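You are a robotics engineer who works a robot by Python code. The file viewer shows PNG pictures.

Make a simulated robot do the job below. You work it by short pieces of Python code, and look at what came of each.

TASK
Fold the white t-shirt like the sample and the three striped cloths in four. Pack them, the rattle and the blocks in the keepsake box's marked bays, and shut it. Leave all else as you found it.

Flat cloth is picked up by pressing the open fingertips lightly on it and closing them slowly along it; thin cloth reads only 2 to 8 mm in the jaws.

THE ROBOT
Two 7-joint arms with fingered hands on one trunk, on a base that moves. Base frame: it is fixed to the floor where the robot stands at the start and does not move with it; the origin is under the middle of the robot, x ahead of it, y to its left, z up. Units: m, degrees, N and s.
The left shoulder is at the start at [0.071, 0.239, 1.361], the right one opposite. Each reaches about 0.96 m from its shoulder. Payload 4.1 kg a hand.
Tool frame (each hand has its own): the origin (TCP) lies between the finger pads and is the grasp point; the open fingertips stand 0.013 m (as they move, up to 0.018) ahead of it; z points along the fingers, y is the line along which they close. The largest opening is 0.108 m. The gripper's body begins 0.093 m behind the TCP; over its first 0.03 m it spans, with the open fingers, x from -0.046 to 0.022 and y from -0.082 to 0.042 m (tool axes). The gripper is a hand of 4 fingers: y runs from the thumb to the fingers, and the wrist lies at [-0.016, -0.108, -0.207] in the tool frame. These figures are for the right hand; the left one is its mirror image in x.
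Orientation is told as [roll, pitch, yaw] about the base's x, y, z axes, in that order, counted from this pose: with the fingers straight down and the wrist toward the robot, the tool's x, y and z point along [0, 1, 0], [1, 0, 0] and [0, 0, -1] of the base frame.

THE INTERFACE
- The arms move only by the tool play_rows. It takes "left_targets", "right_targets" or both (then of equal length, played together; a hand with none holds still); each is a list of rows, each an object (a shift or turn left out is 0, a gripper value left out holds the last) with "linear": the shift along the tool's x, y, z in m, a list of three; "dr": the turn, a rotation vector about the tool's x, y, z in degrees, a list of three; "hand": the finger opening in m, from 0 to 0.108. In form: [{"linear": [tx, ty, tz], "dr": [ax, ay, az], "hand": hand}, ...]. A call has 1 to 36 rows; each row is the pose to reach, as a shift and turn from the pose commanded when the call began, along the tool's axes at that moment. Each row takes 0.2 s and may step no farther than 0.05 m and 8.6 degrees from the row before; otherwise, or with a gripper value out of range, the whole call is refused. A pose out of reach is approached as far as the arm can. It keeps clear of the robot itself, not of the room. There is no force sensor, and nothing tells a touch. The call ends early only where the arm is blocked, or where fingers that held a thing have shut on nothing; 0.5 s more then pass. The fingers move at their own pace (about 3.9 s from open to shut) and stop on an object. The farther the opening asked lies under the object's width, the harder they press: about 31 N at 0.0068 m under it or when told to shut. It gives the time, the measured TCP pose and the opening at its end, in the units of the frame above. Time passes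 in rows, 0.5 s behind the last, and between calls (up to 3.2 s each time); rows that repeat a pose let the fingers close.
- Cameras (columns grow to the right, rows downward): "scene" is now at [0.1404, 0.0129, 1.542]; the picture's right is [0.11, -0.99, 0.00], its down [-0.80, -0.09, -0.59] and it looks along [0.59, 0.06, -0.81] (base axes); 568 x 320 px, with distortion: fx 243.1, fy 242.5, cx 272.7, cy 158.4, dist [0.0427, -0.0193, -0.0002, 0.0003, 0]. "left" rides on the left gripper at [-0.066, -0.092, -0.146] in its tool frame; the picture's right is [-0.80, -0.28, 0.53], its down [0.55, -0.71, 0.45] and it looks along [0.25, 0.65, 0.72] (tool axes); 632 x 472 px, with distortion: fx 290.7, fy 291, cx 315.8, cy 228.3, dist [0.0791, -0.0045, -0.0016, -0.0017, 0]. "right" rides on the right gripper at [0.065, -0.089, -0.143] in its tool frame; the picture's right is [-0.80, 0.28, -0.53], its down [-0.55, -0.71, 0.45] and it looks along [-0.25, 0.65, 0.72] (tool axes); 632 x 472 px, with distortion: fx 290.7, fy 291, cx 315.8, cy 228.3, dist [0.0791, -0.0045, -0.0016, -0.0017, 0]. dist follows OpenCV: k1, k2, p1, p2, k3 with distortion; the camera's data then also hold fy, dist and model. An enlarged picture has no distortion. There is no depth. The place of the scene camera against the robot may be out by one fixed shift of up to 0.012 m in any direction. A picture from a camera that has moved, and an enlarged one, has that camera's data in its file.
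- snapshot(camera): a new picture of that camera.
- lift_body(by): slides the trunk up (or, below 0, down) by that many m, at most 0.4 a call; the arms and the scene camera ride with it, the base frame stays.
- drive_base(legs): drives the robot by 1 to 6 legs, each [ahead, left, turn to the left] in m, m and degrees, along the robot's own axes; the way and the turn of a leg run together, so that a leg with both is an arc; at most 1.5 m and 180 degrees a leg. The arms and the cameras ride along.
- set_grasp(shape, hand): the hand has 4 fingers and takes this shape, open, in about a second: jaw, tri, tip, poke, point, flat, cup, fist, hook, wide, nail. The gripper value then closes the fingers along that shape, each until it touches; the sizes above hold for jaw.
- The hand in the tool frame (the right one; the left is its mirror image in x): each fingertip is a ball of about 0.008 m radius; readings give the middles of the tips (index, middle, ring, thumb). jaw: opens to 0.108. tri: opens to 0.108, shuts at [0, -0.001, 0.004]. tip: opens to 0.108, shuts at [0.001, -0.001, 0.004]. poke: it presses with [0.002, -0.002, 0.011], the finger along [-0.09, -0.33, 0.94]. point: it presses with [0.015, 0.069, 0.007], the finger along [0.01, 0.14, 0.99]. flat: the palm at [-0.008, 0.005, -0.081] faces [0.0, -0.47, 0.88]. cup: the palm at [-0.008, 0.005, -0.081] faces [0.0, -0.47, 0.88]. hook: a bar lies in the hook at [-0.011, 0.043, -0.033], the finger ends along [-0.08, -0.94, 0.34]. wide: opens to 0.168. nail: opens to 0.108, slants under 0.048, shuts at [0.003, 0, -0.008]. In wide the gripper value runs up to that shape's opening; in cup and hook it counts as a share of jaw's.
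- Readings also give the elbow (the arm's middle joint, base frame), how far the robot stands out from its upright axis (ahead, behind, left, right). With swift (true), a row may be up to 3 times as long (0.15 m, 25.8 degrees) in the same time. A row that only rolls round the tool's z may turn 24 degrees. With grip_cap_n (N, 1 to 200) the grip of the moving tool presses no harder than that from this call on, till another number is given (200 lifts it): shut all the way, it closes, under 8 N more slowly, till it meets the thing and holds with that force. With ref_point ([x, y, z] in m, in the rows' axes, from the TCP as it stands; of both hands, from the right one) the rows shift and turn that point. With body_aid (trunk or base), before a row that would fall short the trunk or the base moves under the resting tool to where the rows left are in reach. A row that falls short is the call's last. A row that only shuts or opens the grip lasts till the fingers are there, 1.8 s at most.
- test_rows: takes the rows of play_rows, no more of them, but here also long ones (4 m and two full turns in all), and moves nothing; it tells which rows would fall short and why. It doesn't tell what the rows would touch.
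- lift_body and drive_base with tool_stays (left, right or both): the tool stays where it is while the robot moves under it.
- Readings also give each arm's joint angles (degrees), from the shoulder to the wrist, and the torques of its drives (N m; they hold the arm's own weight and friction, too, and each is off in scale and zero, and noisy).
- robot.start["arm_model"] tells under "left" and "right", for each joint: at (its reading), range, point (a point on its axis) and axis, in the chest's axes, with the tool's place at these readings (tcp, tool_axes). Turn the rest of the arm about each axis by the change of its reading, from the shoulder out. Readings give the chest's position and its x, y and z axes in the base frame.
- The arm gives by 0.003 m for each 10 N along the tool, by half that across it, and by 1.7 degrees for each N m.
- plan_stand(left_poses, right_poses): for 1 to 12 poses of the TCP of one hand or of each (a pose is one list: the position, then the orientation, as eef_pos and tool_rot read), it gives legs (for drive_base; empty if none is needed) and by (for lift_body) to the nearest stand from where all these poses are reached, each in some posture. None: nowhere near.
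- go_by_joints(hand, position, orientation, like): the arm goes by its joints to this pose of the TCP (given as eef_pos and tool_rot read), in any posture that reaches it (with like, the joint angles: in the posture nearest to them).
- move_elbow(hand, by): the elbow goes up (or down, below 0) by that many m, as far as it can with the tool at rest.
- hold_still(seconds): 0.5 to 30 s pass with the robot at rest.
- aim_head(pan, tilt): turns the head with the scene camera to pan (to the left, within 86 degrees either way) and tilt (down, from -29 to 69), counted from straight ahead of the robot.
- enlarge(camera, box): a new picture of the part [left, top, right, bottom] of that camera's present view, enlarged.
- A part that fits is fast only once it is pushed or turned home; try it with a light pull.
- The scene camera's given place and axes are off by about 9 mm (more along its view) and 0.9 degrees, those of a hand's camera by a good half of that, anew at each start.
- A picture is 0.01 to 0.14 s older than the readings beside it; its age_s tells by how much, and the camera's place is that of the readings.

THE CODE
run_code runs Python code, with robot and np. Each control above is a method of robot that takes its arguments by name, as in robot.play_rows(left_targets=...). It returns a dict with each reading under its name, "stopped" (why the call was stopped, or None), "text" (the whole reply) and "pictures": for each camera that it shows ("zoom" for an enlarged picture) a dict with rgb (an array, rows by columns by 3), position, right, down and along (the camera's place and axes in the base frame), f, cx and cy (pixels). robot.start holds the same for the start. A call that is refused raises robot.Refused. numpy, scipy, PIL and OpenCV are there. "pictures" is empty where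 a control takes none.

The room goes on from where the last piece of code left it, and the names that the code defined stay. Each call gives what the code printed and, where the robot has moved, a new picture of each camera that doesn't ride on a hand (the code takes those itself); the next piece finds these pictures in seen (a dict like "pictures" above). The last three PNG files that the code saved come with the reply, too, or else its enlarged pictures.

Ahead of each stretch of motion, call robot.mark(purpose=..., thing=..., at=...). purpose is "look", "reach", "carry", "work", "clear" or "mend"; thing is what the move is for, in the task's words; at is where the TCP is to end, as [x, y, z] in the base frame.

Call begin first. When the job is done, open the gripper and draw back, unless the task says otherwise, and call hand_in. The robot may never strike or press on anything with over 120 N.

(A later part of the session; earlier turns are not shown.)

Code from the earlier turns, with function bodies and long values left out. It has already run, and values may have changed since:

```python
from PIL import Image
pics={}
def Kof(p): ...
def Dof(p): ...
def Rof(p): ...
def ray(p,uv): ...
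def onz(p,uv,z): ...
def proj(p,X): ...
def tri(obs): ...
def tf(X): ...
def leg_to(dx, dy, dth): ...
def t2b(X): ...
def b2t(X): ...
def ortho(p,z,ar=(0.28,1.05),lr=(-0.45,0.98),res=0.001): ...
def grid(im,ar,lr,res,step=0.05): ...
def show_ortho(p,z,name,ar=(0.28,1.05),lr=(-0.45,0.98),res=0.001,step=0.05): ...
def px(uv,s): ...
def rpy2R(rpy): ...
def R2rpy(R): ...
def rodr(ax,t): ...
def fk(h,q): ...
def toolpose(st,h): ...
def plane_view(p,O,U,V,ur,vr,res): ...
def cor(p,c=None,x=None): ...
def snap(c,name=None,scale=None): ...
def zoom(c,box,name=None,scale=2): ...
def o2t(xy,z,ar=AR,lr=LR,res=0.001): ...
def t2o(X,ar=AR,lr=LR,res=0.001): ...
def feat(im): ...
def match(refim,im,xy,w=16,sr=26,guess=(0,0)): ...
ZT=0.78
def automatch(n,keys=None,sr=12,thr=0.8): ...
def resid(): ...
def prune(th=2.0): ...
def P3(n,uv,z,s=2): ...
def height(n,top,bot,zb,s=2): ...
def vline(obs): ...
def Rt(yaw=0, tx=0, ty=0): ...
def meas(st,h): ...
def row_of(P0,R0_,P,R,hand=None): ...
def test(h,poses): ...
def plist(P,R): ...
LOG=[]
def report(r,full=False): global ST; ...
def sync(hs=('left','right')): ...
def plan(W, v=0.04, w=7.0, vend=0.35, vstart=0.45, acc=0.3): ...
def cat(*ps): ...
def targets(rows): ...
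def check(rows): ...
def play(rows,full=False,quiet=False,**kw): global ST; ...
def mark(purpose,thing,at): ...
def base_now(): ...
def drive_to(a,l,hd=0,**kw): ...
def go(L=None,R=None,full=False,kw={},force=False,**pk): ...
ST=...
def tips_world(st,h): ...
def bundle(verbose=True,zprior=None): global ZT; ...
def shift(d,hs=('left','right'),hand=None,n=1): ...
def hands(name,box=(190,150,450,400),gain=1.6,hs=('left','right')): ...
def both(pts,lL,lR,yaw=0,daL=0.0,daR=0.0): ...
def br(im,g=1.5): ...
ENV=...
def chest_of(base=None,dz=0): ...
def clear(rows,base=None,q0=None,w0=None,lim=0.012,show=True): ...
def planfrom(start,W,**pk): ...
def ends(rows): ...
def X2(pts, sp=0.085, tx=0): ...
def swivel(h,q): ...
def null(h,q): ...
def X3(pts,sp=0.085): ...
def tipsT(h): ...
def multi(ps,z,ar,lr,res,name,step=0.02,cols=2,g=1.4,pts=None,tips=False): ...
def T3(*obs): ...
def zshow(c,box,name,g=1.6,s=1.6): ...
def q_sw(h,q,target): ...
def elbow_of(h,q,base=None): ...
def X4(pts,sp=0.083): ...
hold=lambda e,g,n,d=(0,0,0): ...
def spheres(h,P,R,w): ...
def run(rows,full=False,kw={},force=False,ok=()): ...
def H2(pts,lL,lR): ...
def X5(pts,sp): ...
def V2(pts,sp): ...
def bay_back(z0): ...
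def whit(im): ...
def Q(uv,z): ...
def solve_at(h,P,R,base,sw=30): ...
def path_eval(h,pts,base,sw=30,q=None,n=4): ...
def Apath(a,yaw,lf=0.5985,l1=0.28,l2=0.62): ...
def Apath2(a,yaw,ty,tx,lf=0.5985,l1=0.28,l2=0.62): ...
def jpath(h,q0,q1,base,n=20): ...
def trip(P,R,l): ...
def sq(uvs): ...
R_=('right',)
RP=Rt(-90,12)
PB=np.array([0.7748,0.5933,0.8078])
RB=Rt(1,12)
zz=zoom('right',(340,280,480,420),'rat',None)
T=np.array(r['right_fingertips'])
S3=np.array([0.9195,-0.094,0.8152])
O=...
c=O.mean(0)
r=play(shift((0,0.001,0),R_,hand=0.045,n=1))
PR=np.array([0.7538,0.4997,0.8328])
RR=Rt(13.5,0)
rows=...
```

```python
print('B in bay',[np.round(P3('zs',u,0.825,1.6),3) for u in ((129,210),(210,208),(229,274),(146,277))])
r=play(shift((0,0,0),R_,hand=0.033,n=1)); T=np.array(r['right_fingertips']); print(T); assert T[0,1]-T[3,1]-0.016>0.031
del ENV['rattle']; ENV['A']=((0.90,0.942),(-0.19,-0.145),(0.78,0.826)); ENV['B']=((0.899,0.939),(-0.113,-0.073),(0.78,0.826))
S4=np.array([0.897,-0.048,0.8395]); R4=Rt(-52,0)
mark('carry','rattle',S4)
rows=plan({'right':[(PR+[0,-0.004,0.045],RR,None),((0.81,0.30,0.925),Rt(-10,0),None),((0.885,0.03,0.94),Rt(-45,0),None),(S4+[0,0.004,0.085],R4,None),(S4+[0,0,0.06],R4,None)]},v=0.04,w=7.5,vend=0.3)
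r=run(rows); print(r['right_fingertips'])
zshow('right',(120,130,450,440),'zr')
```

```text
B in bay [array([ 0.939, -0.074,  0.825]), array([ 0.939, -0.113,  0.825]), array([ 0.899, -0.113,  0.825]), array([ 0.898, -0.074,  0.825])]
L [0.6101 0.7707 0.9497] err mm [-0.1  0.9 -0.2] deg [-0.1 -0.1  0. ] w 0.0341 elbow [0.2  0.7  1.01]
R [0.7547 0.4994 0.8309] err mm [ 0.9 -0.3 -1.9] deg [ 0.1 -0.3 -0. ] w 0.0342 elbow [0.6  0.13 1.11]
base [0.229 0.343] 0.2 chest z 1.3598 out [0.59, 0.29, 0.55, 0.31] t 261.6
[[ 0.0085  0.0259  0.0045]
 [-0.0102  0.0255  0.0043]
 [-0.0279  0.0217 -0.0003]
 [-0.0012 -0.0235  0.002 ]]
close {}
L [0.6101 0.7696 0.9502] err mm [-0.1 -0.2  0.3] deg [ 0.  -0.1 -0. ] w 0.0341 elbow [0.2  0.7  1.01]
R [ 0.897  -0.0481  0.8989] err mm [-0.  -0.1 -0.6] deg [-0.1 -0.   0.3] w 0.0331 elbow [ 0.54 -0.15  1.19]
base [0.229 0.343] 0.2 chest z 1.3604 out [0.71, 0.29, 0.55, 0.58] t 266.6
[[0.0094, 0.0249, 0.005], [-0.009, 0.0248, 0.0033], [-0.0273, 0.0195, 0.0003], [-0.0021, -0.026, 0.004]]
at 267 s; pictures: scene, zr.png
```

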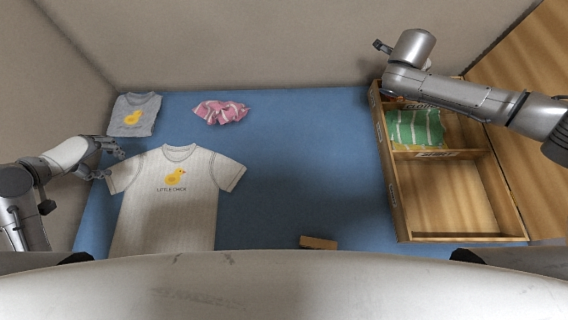

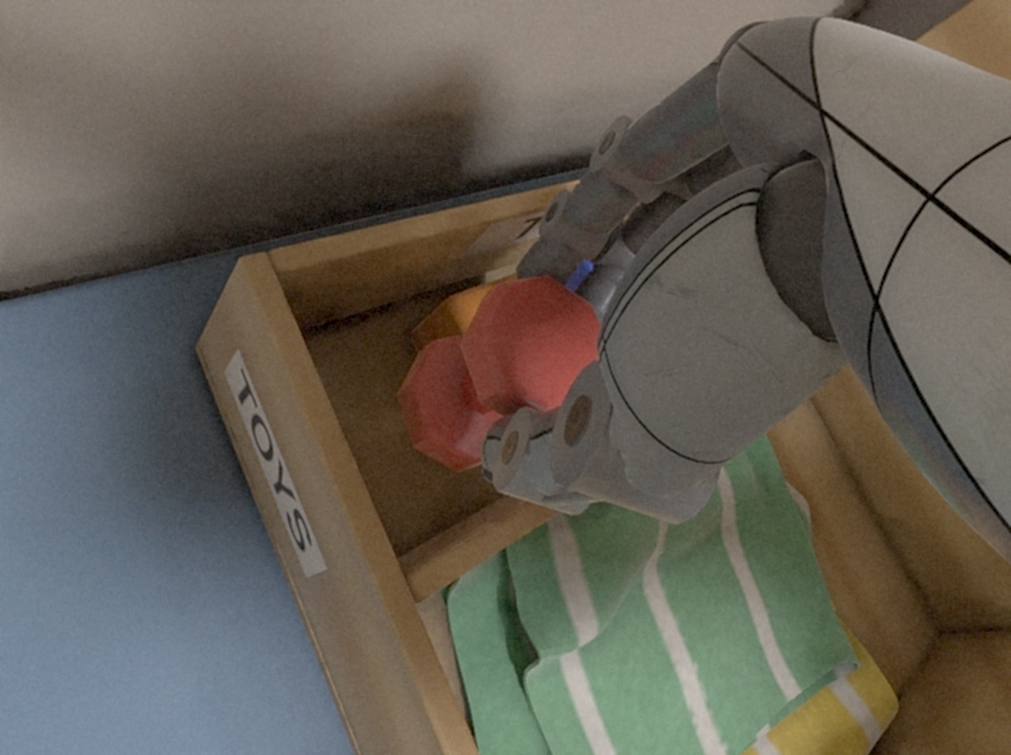

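```python
zshow('right',(240,290,480,470),'gside',g=1.8)
r=run(plan({'right':[(S4+[0,0,-0.0003],R4,None)]},v=0.02,vend=0.2),ok=('B',)); print(r['right_fingertips'])
zshow('right',(120,130,450,440),'zr')
```

```text
close {('right', 'boxL'): (0.004, 5, 13), ('right', 'div1'): (0.005, 5, 13), ('right', 'B'): (0.001, 5, 1)}
L [0.6101 0.7697 0.9502] err mm [-0.2 -0.1  0.3] deg [ 0.  -0.1 -0. ] w 0.0341 elbow [0.2  0.7  1.01]
R [ 0.8965 -0.0482  0.8391] err mm [-0.5 -0.2 -0.1] deg [-0.1 -0.   0.3] w 0.034 elbow [ 0.54 -0.13  1.16]
base [0.229 0.343] 0.2 chest z 1.3593 out [0.71, 0.29, 0.55, 0.55] t 268.4
[[0.0091, 0.0267, 0.0044], [-0.0101, 0.0236, 0.0047], [-0.0273, 0.0195, 0.0003], [-0.0023, -0.0247, 0.0034]]
at 268 s; pictures: scene, gside.png, zr.png
```

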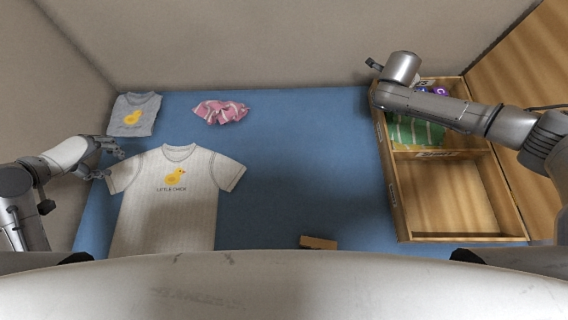

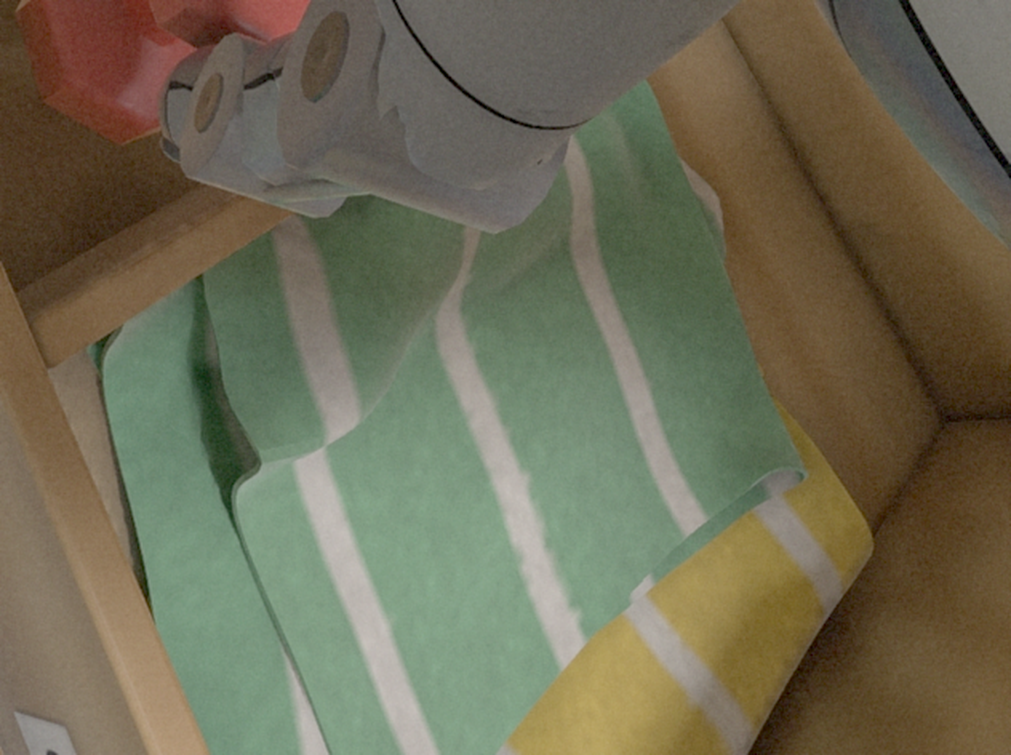

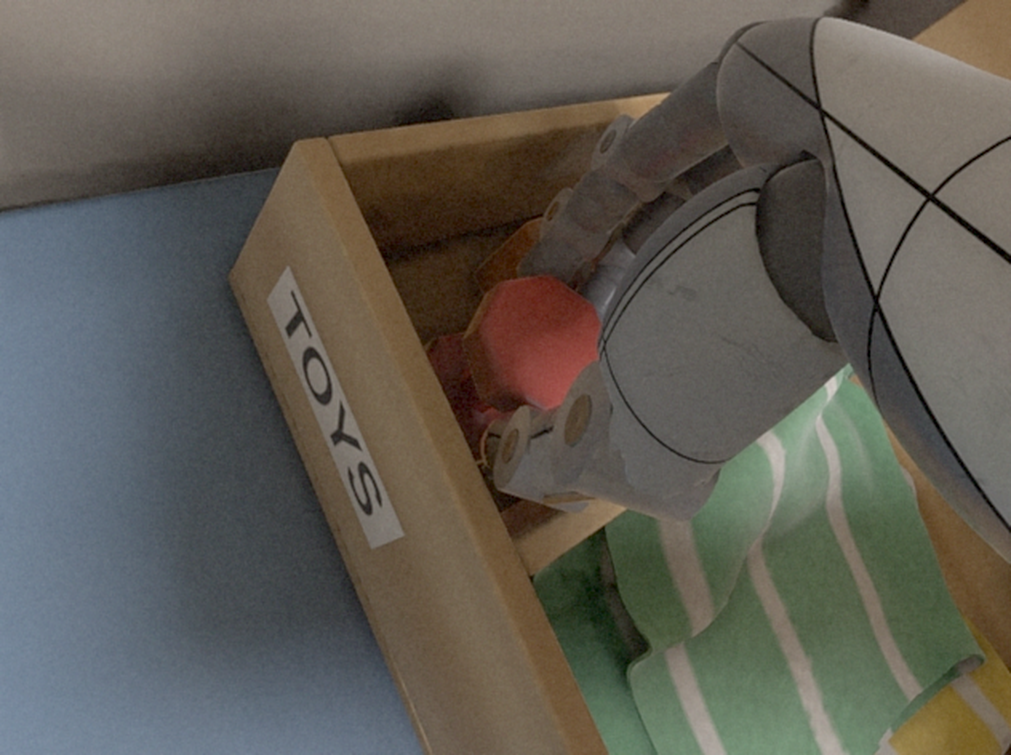

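```python
mark('clear','rattle',S4+[0,0,0.06])
r=play(shift((0,0,0),R_,hand=0.045,n=1))
ENV['rattle']=((0.876,0.918),(-0.069,-0.027),(0.78,0.841))
mark('reach','white t-shirt',(0.718,0.5985,0.7915))
W={'right':[(S4+[0,0,0.04],R4,None),((0.885,0.0,0.91),Rt(-30,0),0.036),((0.86,0.16,0.915),Rt(50,0),None)],
   'left':[((0.62,0.74,0.945),Rt(-35,0,9),0.036),((0.645,0.66,0.93),Rt(-60,0,5),None),((0.674,0.53,0.905),Rt(-105,0,0),None)]}
rows=plan(W,v=0.035,w=7.5); print(check(rows)); info=clear(rows,lim=0.05)
BS=(0.06,0.33,24)
for h in info: 
    J=fk(h,info[h])[2]; 
    for t in (0,0.5,1):
        b=(0.229+(BS[0]-0.229)*t,0.343+(BS[1]-0.343)*t,24*t); cp,cR=chest_of(b); print(h,t,'elbow',np.round(cp+cR@J[3],2),'wrist',np.round(cp+cR@J[5],2),'tcp',np.round(cp+cR@fk(h,info[h])[0],2))
```

```text
L [0.6103 0.7696 0.9501] err mm [ 0.  -0.2  0.2] deg [ 0.  -0.1 -0. ] w 0.0341 elbow [0.2  0.7  1.01]
R [ 0.8977 -0.0487  0.8396] err mm [ 0.7 -0.7  0.4] deg [-0.   0.   0.4] w 0.0431 elbow [ 0.54 -0.13  1.16]
base [0.229 0.343] 0.2 chest z 1.3592 out [0.72, 0.29, 0.55, 0.55] t 269.9
(18, ['every row is in reach'])
right ik worst [ 0.     0.005 15.   ] q end [ 61.  57. -95. 102.  48. -23.  32.] elbow end [ 0.6  -0.15  1.29] l range [-0.18 -0.14]
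left ik worst [ 0.     0.011 14.   ] q end [  10.   25.  -15.  117.   67. -103.  -62.] elbow end [0.4  0.73 1.02] l range [0.71 0.75]
close: {('right', 'boxL'): (0.009, 0, 3), ('right', 'boxF'): (0.02, 0, 0), ('right', 'div1'): (0.01, 0, 3), ('right', 'B'): (0.016, 0, 1), ('right', 'rattle'): (0.002, 0, 0)}
right 0 elbow [ 0.59 -0.15  1.29] wrist [0.8  0.07 1.12] tcp [0.86 0.16 0.92]
right 0.5 elbow [ 0.6  -0.07  1.29] wrist [0.76 0.18 1.12] tcp [0.8  0.29 0.92]
right 1 elbow [0.59 0.03 1.29] wrist [0.69 0.31 1.12] tcp [0.71 0.42 0.92]
left 0 elbow [0.4  0.73 1.02] wrist [0.72 0.63 1.11] tcp [0.67 0.53 0.91]
left 0.5 elbow [0.23 0.75 1.02] wrist [0.56 0.72 1.11] tcp [0.54 0.61 0.91]
left 1 elbow [0.06 0.76 1.02] wrist [0.39 0.79 1.11] tcp [0.39 0.68 0.91]
at 270 s; pictures: scene
```

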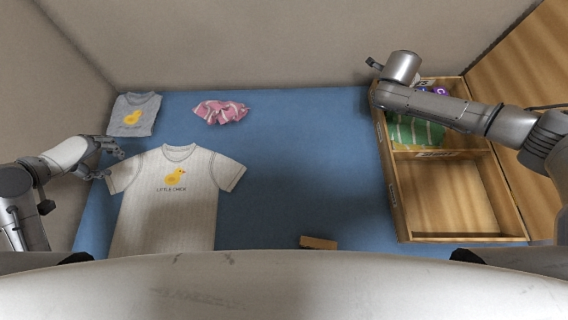

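```python
run(rows,ok=('rattle',))
zshow('scene',(370,60,490,170),'zs')
drive_to(*BS)
s=snap('scene','s0',2)
```

```text
close {('right', 'boxL'): (0.009, 0, 3), ('right', 'div1'): (0.01, 0, 3), ('right', 'rattle'): (0.002, 0, 0)}
L [0.6742 0.5294 0.9048] err mm [ 0.2 -0.6 -0.2] deg [-0.   0.  -0.1] w 0.0355 elbow [0.41 0.77 1.04]
R [0.8595 0.16   0.9134] err mm [-0.5  0.  -1.6] deg [ 0.1 -0.3  0.3] w 0.0364 elbow [ 0.59 -0.15  1.29]
base [0.229 0.343] 0.2 chest z 1.3597 out [0.7, 0.29, 0.5, 0.58] t 274.7
L [0.3925 0.6814 0.9049] err mm [0. 0. 0.] deg [0. 0. 0.] w 0.0355 elbow [0.05 0.79 1.04]
R [0.713  0.4199 0.9136] err mm [0. 0. 0.] deg [0. 0. 0.] w 0.0364 elbow [0.59 0.03 1.29]
base [0.065 0.333] 24.3 chest z 1.3597 out [0.7, 0.29, 0.5, 0.58] t 276.9
at 277 s; pictures: scene, zs.png, s0.png
```

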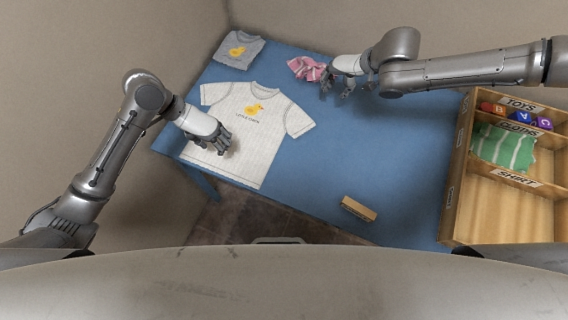

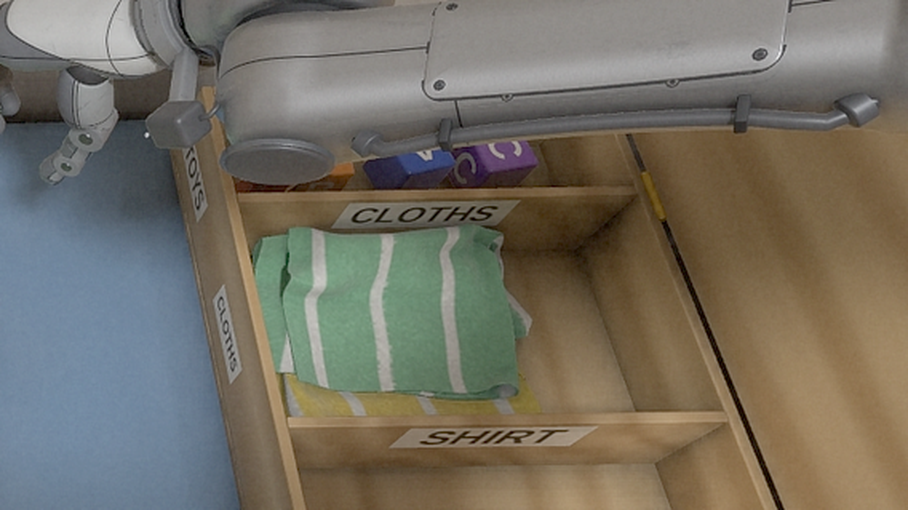

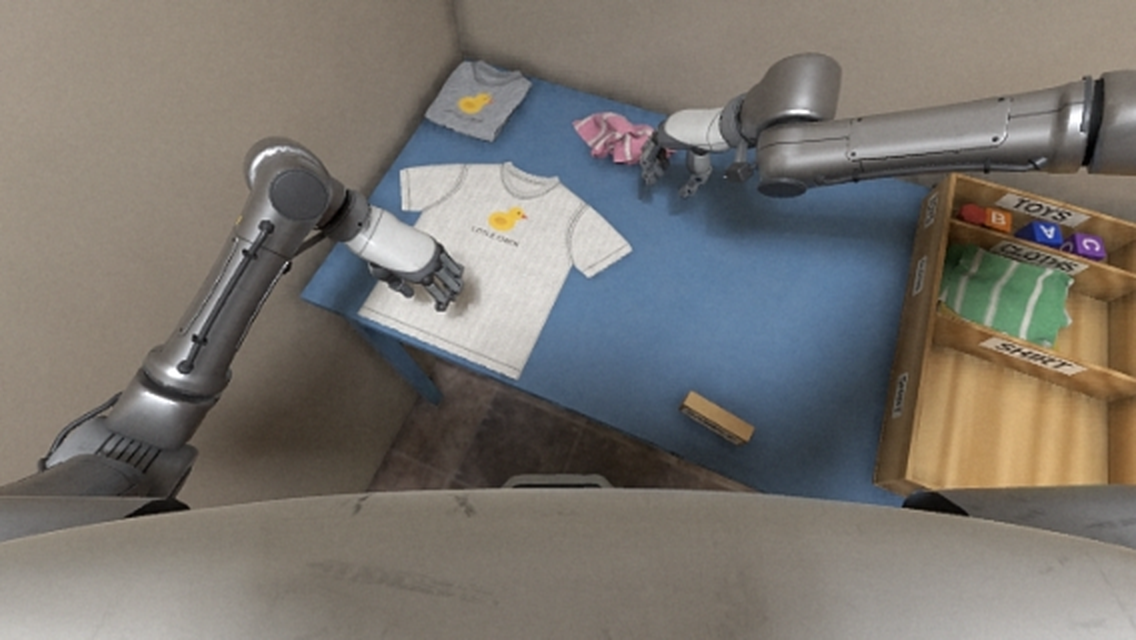

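```python
zs=zoom('scene',(150,60,340,200),'sh0',None); pl=snap('left','shl'); pr=snap('right','shr')
multi([zs,pl,pr],0.781,(0.33,0.80),(0.40,0.95),0.001,'m0',step=0.05,cols=3,g=1.0)
def XA(pts,aL=0.386,aR=0.717):
    # (da,l,z,tyL,tyR,g)
    return {'left':[((aL+da,l,z),Rt(-86,0,tl),g) for da,l,z,tl,tr,g in pts],'right':[((aR+da,l,z),Rt(84,0,tr),g) for da,l,z,tl,tr,g in pts]}
LF=0.5985
r1=plan(XA([(0,LF,0.83,0,0,0.036),(0,LF,0.7912,0,0,None)]),v=0.035,vend=0.2)
r2=planfrom(ends(r1),XA([(0.002,LF-0.01,0.84,0,0,None),(0.012,LF-0.13,0.98,10,0,None),(0.02,0.33,1.09,22,0,None),(0.02,0.29,1.122,26,0,None)],0.385,0.719),v=0.03)
r3=planfrom(ends(r2),XA([(0.02,0.36,1.09,24,0,None),(0.02,0.55,0.91,14,-10,None),(0.02,0.63,0.82,10,-10,None)],0.385,0.719),v=0.03)
allr=cat(r1,r2,r3); print(check(allr)); clear(allr,lim=0.04)
```

```text
(46, ['every row is in reach'])
left ik worst [0.    0.018 1.   ] q end [ 10.  22. -22. 102.  72. -92. -76.] elbow end [0.07 0.74 1.01] l range [0.57 0.79]
right ik worst [ 0.     0.015 27.   ] q end [ 69.   6. -94.  31. 109. -37. -31.] elbow end [0.54 0.35 1.22] l range [-0.06  0.35]
close: {('left', 'table'): (0.015, 9, 13), ('right', 'table'): (0.015, 9, 13)}
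at 277 s; pictures: scene, m0.png
```

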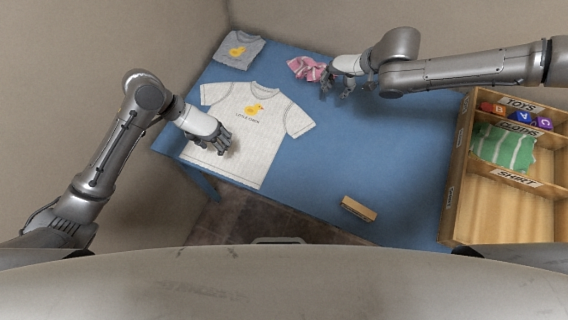

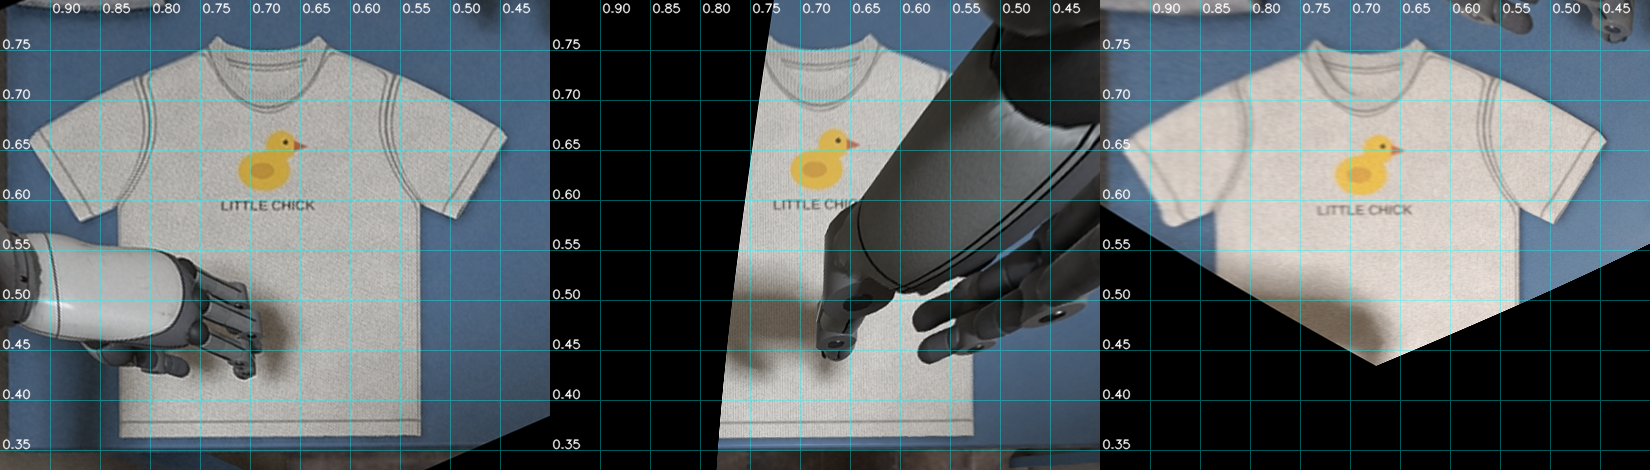

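```python
mark('reach','white t-shirt',(0.719,LF,0.7912))
r1=plan(XA([(0,LF,0.825,0,0,0.036),(0,LF,0.7912,0,0,None)],0.387,0.719),v=0.035,vend=0.2)
r=run(r1,True)
print(tipsT('left'),tipsT('right'))
hands('h0',(190,200,450,420))
```

```text
close {}
L [0.3867 0.5974 0.7937] err mm [-0.3 -1.1  2.5] deg [-0.1  0.1 -0. ] w 0.036 elbow [0.05 0.73 1.01]
   q [8.3, 23.1, -33.5, 107.4, 58.7, -86.3, -68.3] tau [8.48, 3.24, 2.81, 5.39, -0.61, 0.23, -0.07] 
   tips [[-0.0071, 0.0255, 0.0045], [0.01, 0.0251, 0.0042], [0.0278, 0.0258, 0.001], [0.0019, -0.0265, 0.0035]]
R [0.7196 0.5997 0.794 ] err mm [0.6 1.2 2.8] deg [-0.3 -0.1  0.3] w 0.0369 elbow [0.58 0.26 1.21]
   q [65.1, 20.9, -99.7, 57.6, 96.1, -16.5, -15.5] tau [21.17, 4.8, 4.49, -1.22, -0.44, 0.03, -0.1] 
   tips [[0.0091, 0.0248, 0.0044], [-0.0106, 0.025, 0.0032], [-0.0278, 0.0264, 0.0002], [-0.0024, -0.0276, 0.0027]]
base [0.065 0.333] 24.3 chest z 1.3597 out [0.77, 0.29, 0.45, 0.36] t 279.4
[[0.3814 0.5715 0.7892]
 [0.3984 0.5731 0.7896]
 [0.4162 0.5736 0.7928]
 [0.3867 0.624  0.7902]] [[0.7133 0.6253 0.7897]
 [0.7329 0.6234 0.7909]
 [0.7501 0.6229 0.794 ]
 [0.719  0.572  0.7912]]
at 279 s; pictures: scene, h0.png
```

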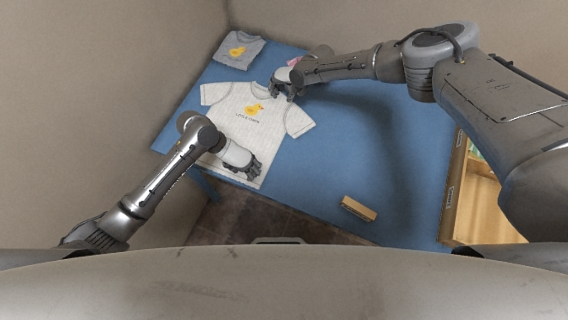

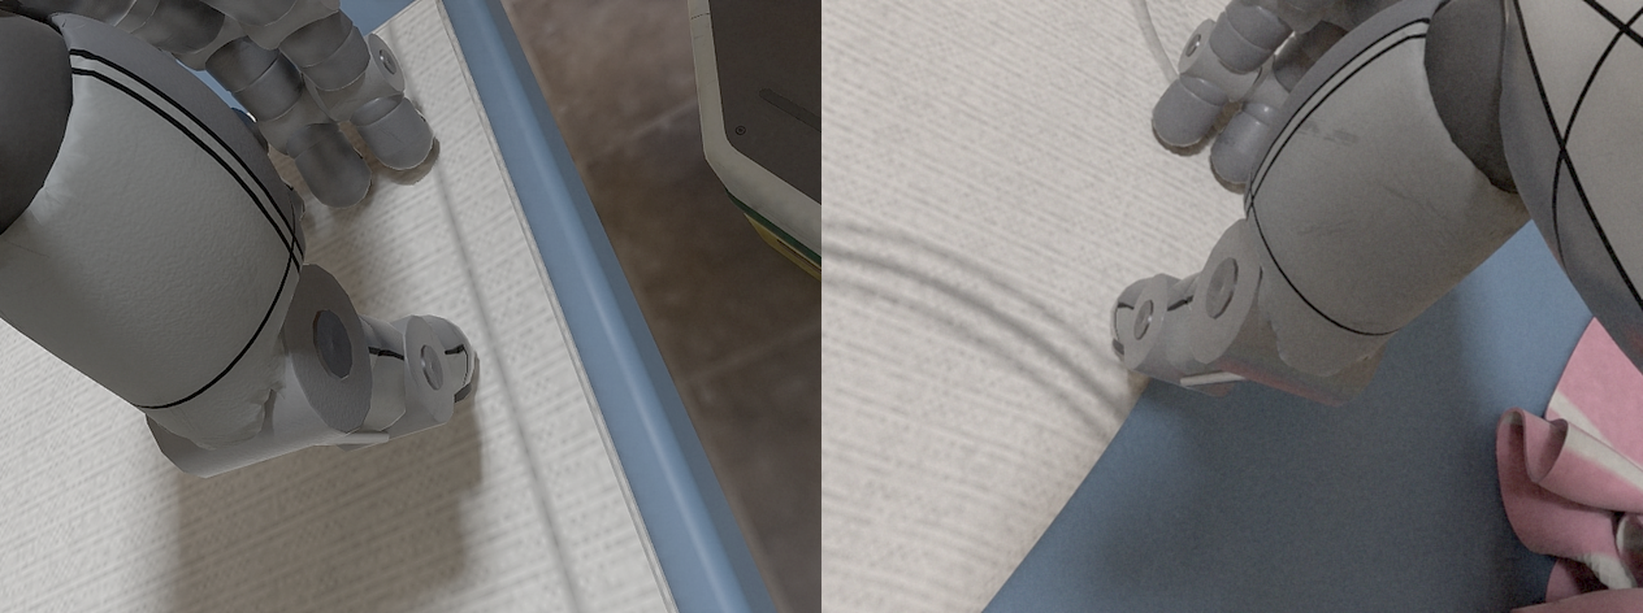

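```python
mark('work','white t-shirt',(0.74,0.29,1.12))
r=play(shift((0,0,0),hand=0,n=1),True)
rows=plan(XA([(0.001,LF-0.004,0.825,0,0,None),(0.004,LF-0.025,0.865,2,0,None)],0.385,0.721),v=0.025)
run(rows)
hands('h0',(120,130,520,460))
zshow('scene',(150,60,340,200),'zs',g=1.0)
```

```text
L [0.3873 0.5981 0.7939] err mm [ 0.3 -0.4  2.7] deg [0.1 0.2 0. ] w 0.0 elbow [0.05 0.73 1.01]
   q [8.3, 23.1, -33.5, 107.5, 58.5, -86.3, -68.2] tau [6.71, 3.26, 2.03, 5.57, -0.27, -0.21, -0.03] 
   tips [[-0.0088, 0.0027, 0.0047], [0.0057, 0.0034, 0.0045], [0.0283, -0.0005, -0.0004], [-0.001, -0.0102, 0.0038]]
R [0.7201 0.5995 0.7943] err mm [1.1 1.  3.1] deg [-0.1 -0.2  0.3] w 0.0 elbow [0.58 0.26 1.21]
   q [65.4, 20.9, -100.0, 57.6, 95.9, -16.6, -15.1] tau [20.81, 5.62, 4.46, -1.15, -0.5, 0.27, -0.16] 
   tips [[0.0095, 0.0029, 0.0037], [-0.0106, 0.0013, 0.0036], [-0.028, 0.001, 0.0005], [0.0011, -0.0106, 0.0041]]
base [0.065 0.333] 24.3 chest z 1.3594 out [0.77, 0.29, 0.45, 0.36] t 282.4
close {}
L [0.3889 0.5733 0.8654] err mm [-0.1 -0.2  0.4] deg [ 0.1 -0.1 -0.1] w 0.0 elbow [0.06 0.73 1.01]
R [0.7253 0.5724 0.8651] err mm [ 0.3 -1.1  0.1] deg [ 0.1 -0.  -0.1] w 0.0 elbow [0.61 0.22 1.29]
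base [0.065 0.333] 24.3 chest z 1.3599 out [0.76, 0.29, 0.45, 0.42] t 284.9
at 285 s; pictures: scene, h0.png, zs.png
```

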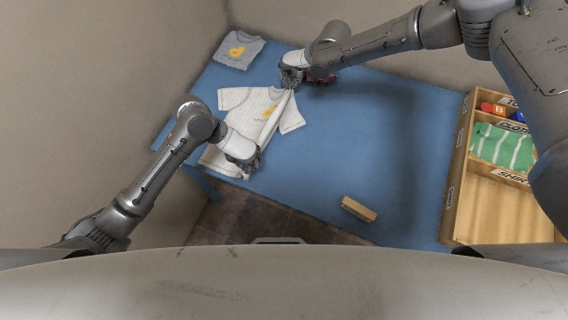

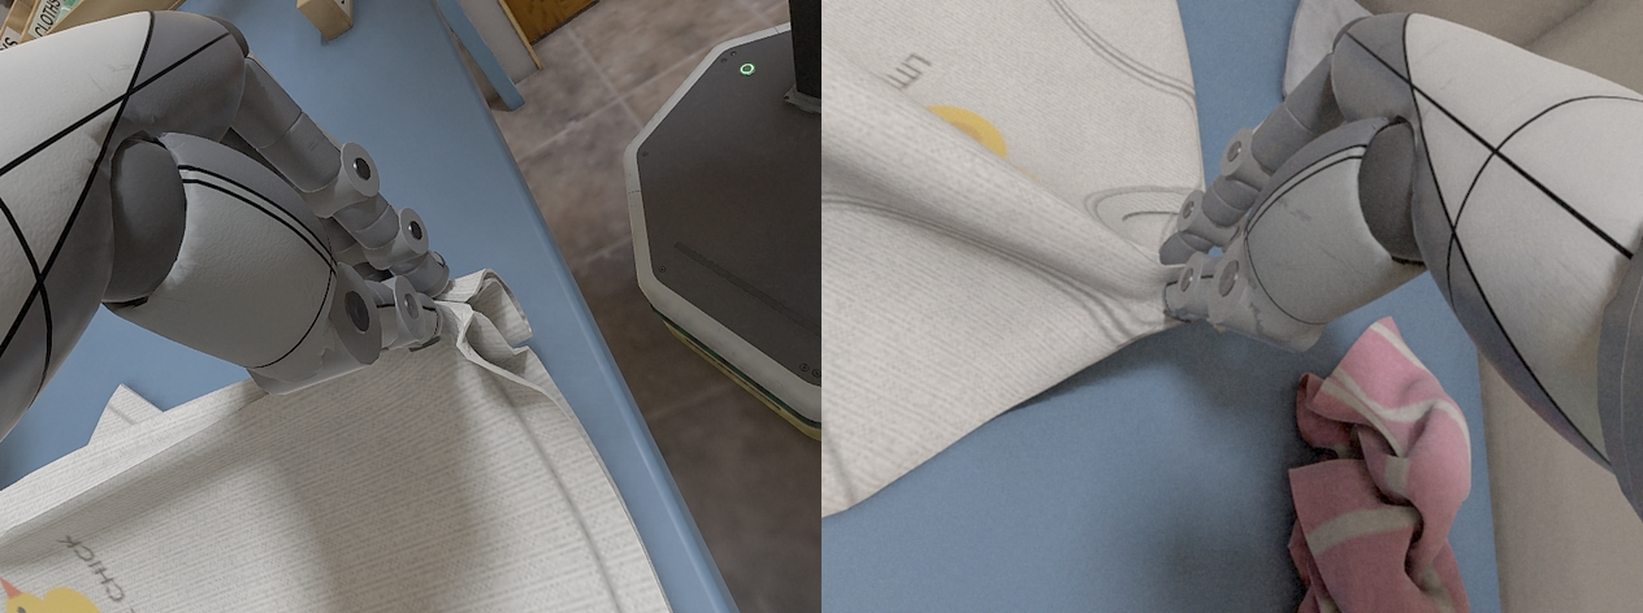

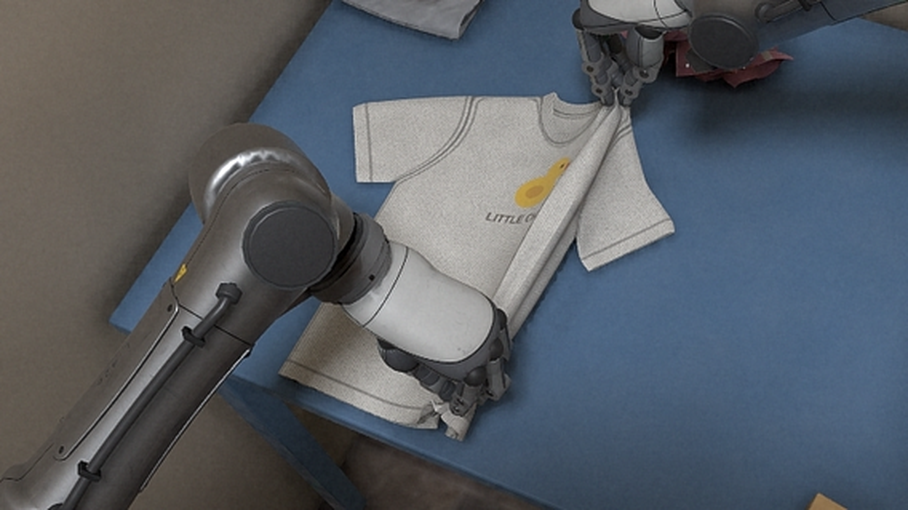

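```python
zshow('left',(300,240,420,360),'zl',g=1.3)
zshow('scene',(222,150,270,190),'zs',g=1.3)
```

```text
at 285 s; pictures: zl.png, zs.png
```

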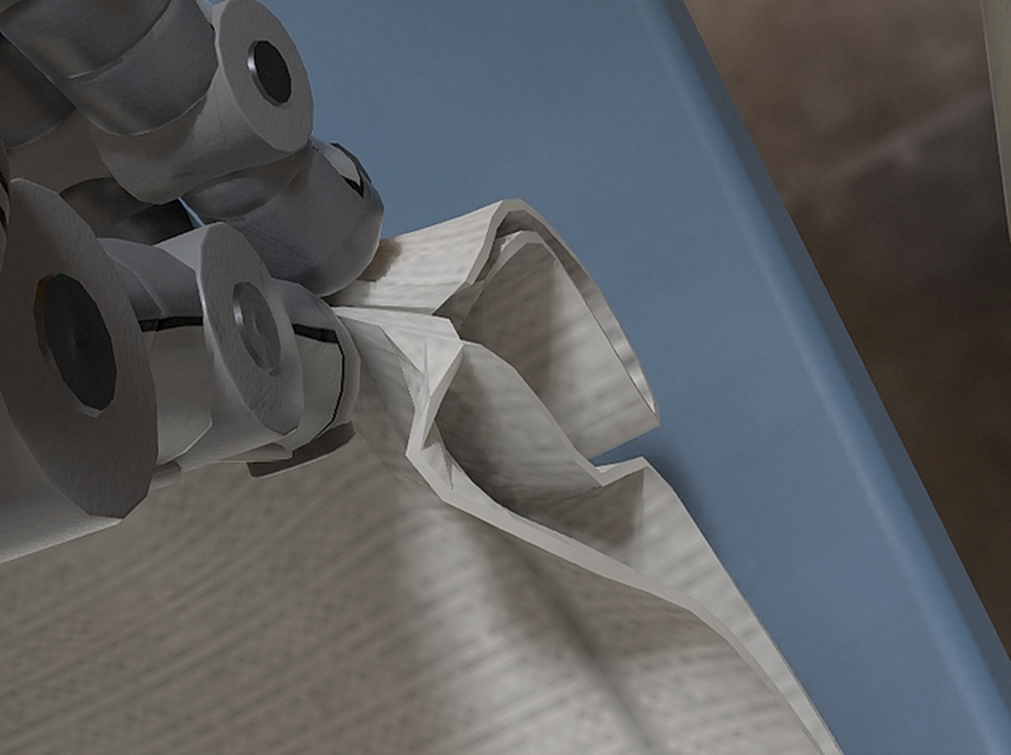

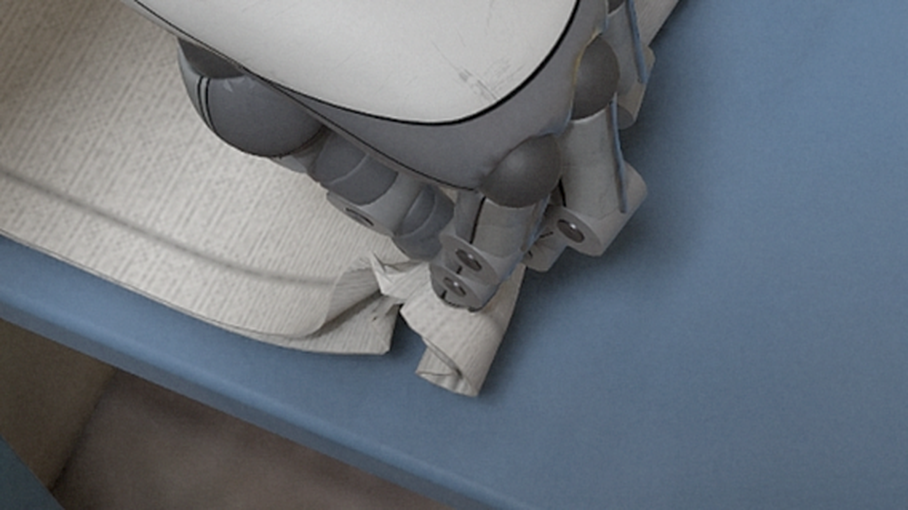

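```python
rows=plan(XA([(0.012,LF-0.14,0.98,10,0,None),(0.02,0.345,1.085,22,0,None),(0.02,0.30,1.122,26,0,None)],0.385,0.721),v=0.026,vend=0.2)
run(rows)
hands('h0',(40,20,600,460),gain=1.3)
zshow('scene',(200,40,480,240),'zs',g=1.2)
```

```text
close {}
L [0.404  0.3    1.1226] err mm [-1.  -0.   0.6] deg [ 0.1 -0.1  0.2] w 0.0 elbow [0.24 0.71 1.06]
R [0.7412 0.2989 1.1218] err mm [ 0.2 -1.1 -0.2] deg [ 0.   0.  -0.1] w 0.0 elbow [ 0.55 -0.06  1.47]
base [0.065 0.333] 24.3 chest z 1.3594 out [0.66, 0.29, 0.36, 0.64] t 289.5
at 290 s; pictures: scene, h0.png, zs.png
```

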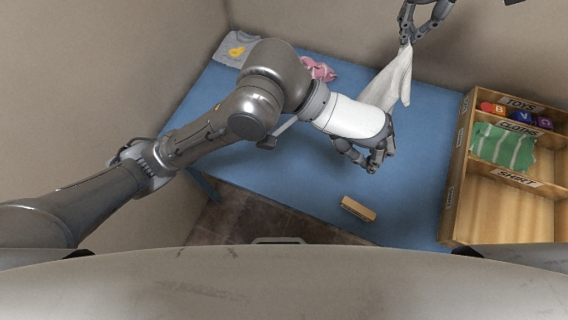

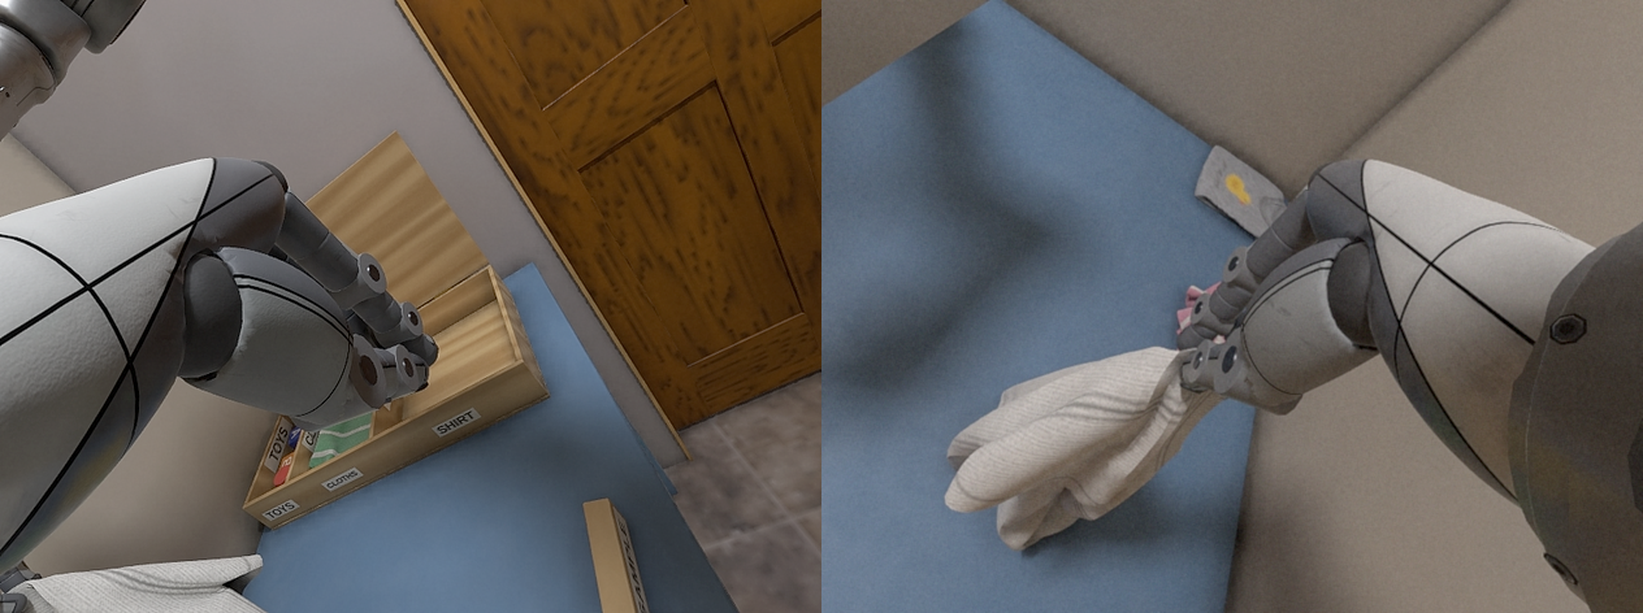

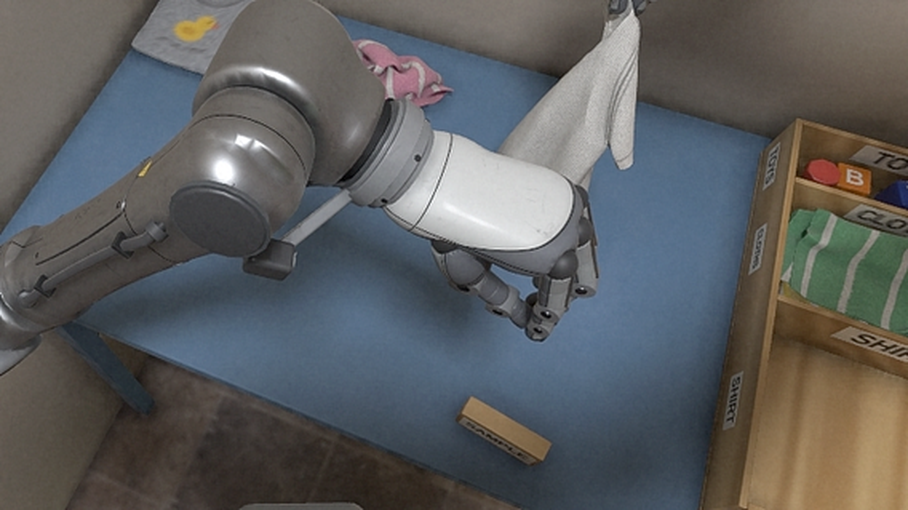

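```python
print(ST['left_fingertips'],ST['right_fingertips'])
zshow('right',(60,230,330,440),'zr',g=1.2)
zshow('scene',(330,20,450,170),'zs',g=1.2)
pl=snap('left','sl',1.6)
for e in LOG[-4:]: print(e['clock'],e['left_fingertips'],e['left_joint torques'])
```

```text
[[-0.0095, 0.006, 0.0045], [0.0096, 0.0005, 0.0031], [0.0284, 0.0041, -0.0003], [-0.0021, -0.0006, 0.0022]] [[0.0097, 0.0042, 0.0056], [-0.0106, 0.0013, 0.0036], [-0.028, 0.001, 0.0005], [0.0011, -0.0085, 0.0033]]
279.4 [[-0.0071, 0.0255, 0.0045], [0.01, 0.0251, 0.0042], [0.0278, 0.0258, 0.001], [0.0019, -0.0265, 0.0035]] [8.48, 3.24, 2.81, 5.39, -0.61, 0.23, -0.07]
282.4 [[-0.0088, 0.0027, 0.0047], [0.0057, 0.0034, 0.0045], [0.0283, -0.0005, -0.0004], [-0.001, -0.0102, 0.0038]] [6.71, 3.26, 2.03, 5.57, -0.27, -0.21, -0.03]
284.9 [[-0.0088, 0.0027, 0.0047], [0.0057, 0.0034, 0.0045], [0.0283, -0.0005, -0.0004], [-0.0009, -0.0098, 0.0037]] [9.5, 2.41, 3.03, 7.57, 0.02, -0.02, 0.07]
289.5 [[-0.0095, 0.006, 0.0045], [0.0096, 0.0005, 0.0031], [0.0284, 0.0041, -0.0003], [-0.0021, -0.0006, 0.0022]] [12.95, -2.37, 4.52, 5.46, -0.51, 0.95, 0.14]
at 292 s; pictures: zr.png, zs.png, sl.png
```

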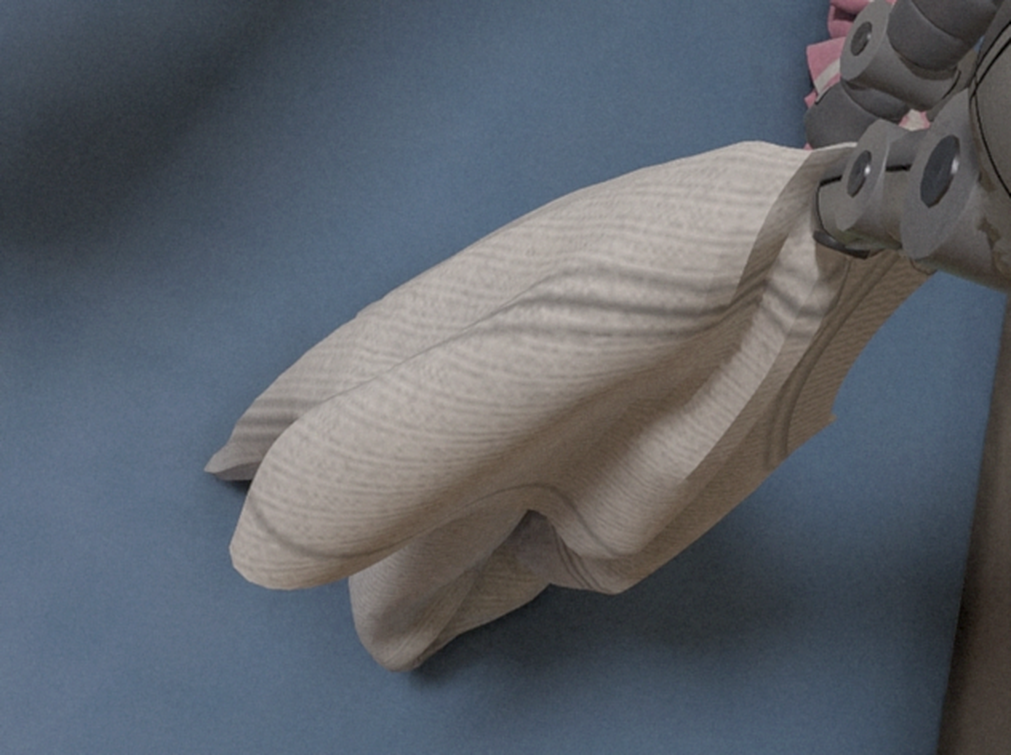

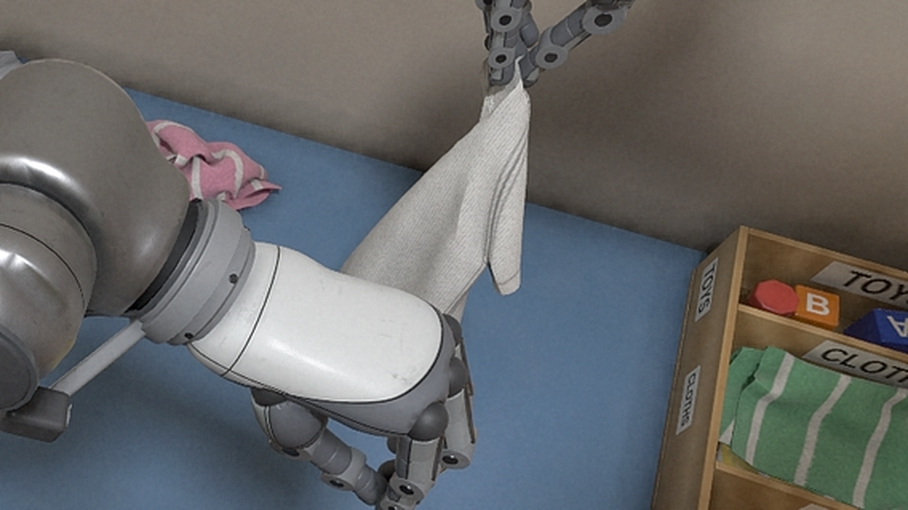

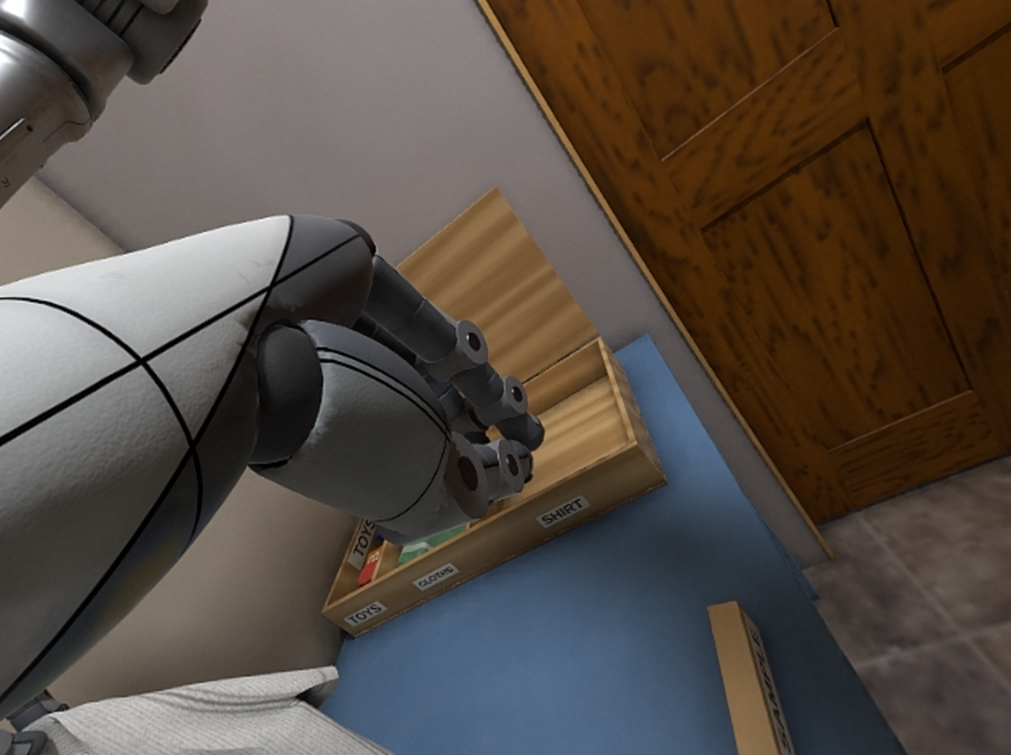

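```python
for u in ((205,468),(400,670),(470,632),(545,590)):
    print(u,[np.round(P3('zr',u,z,1.6),3) for z in (0.78,0.82)])
print('near sleeve tip',T3(('zr',(262,575),1.6),('zs',(506,294),1.6),('sl',(335,672),1.6)))
print(b2t(cor(pics['zr'])['position']))
```

```text
(205, 468) [array([0.663, 0.263, 0.78 ]), array([0.664, 0.258, 0.82 ])]
(400, 670) [array([0.756, 0.222, 0.78 ]), array([0.75, 0.22, 0.82])]
(470, 632) [array([0.775, 0.239, 0.78 ]), array([0.767, 0.236, 0.82 ])]
(545, 590) [array([0.797, 0.259, 0.78 ]), array([0.786, 0.254, 0.82 ])]
near sleeve tip (array([0.6862, 0.225 , 0.9772]), [[-0.9, -4.2], [2.7, -1.6], [1.4, 1.4]])
[0.6705 0.2036 1.278 ]
at 292 s; pictures: none, as the robot has not moved
```

```python
mark('mend','white t-shirt',(0.64,0.28,0.84))
rows=plan({'left':[((0.44,0.32,1.0),Rt(-86,18,14),0.06),((0.52,0.31,0.885),Rt(-86,42,0),None)]},v=0.035,w=6)
run(rows)
zshow('scene',(320,30,440,190),'zs',g=1.2)
pl=snap('left','sl',1.6)
zshow('right',(60,230,330,440),'zr',g=1.2)
```

```text
close {}
L [0.5197 0.3097 0.8845] err mm [-0.3 -0.3 -0.5] deg [ 0.   0.1 -0. ] w 0.06 elbow [0.15 0.66 1.  ]
R [0.7411 0.2988 1.1219] err mm [ 0.1 -1.2 -0.1] deg [ 0.   0.  -0.1] w 0.0 elbow [ 0.55 -0.06  1.47]
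base [0.065 0.333] 24.3 chest z 1.3595 out [0.66, 0.29, 0.32, 0.64] t 294.2
at 294 s; pictures: scene, zs.png, sl.png, zr.png
```

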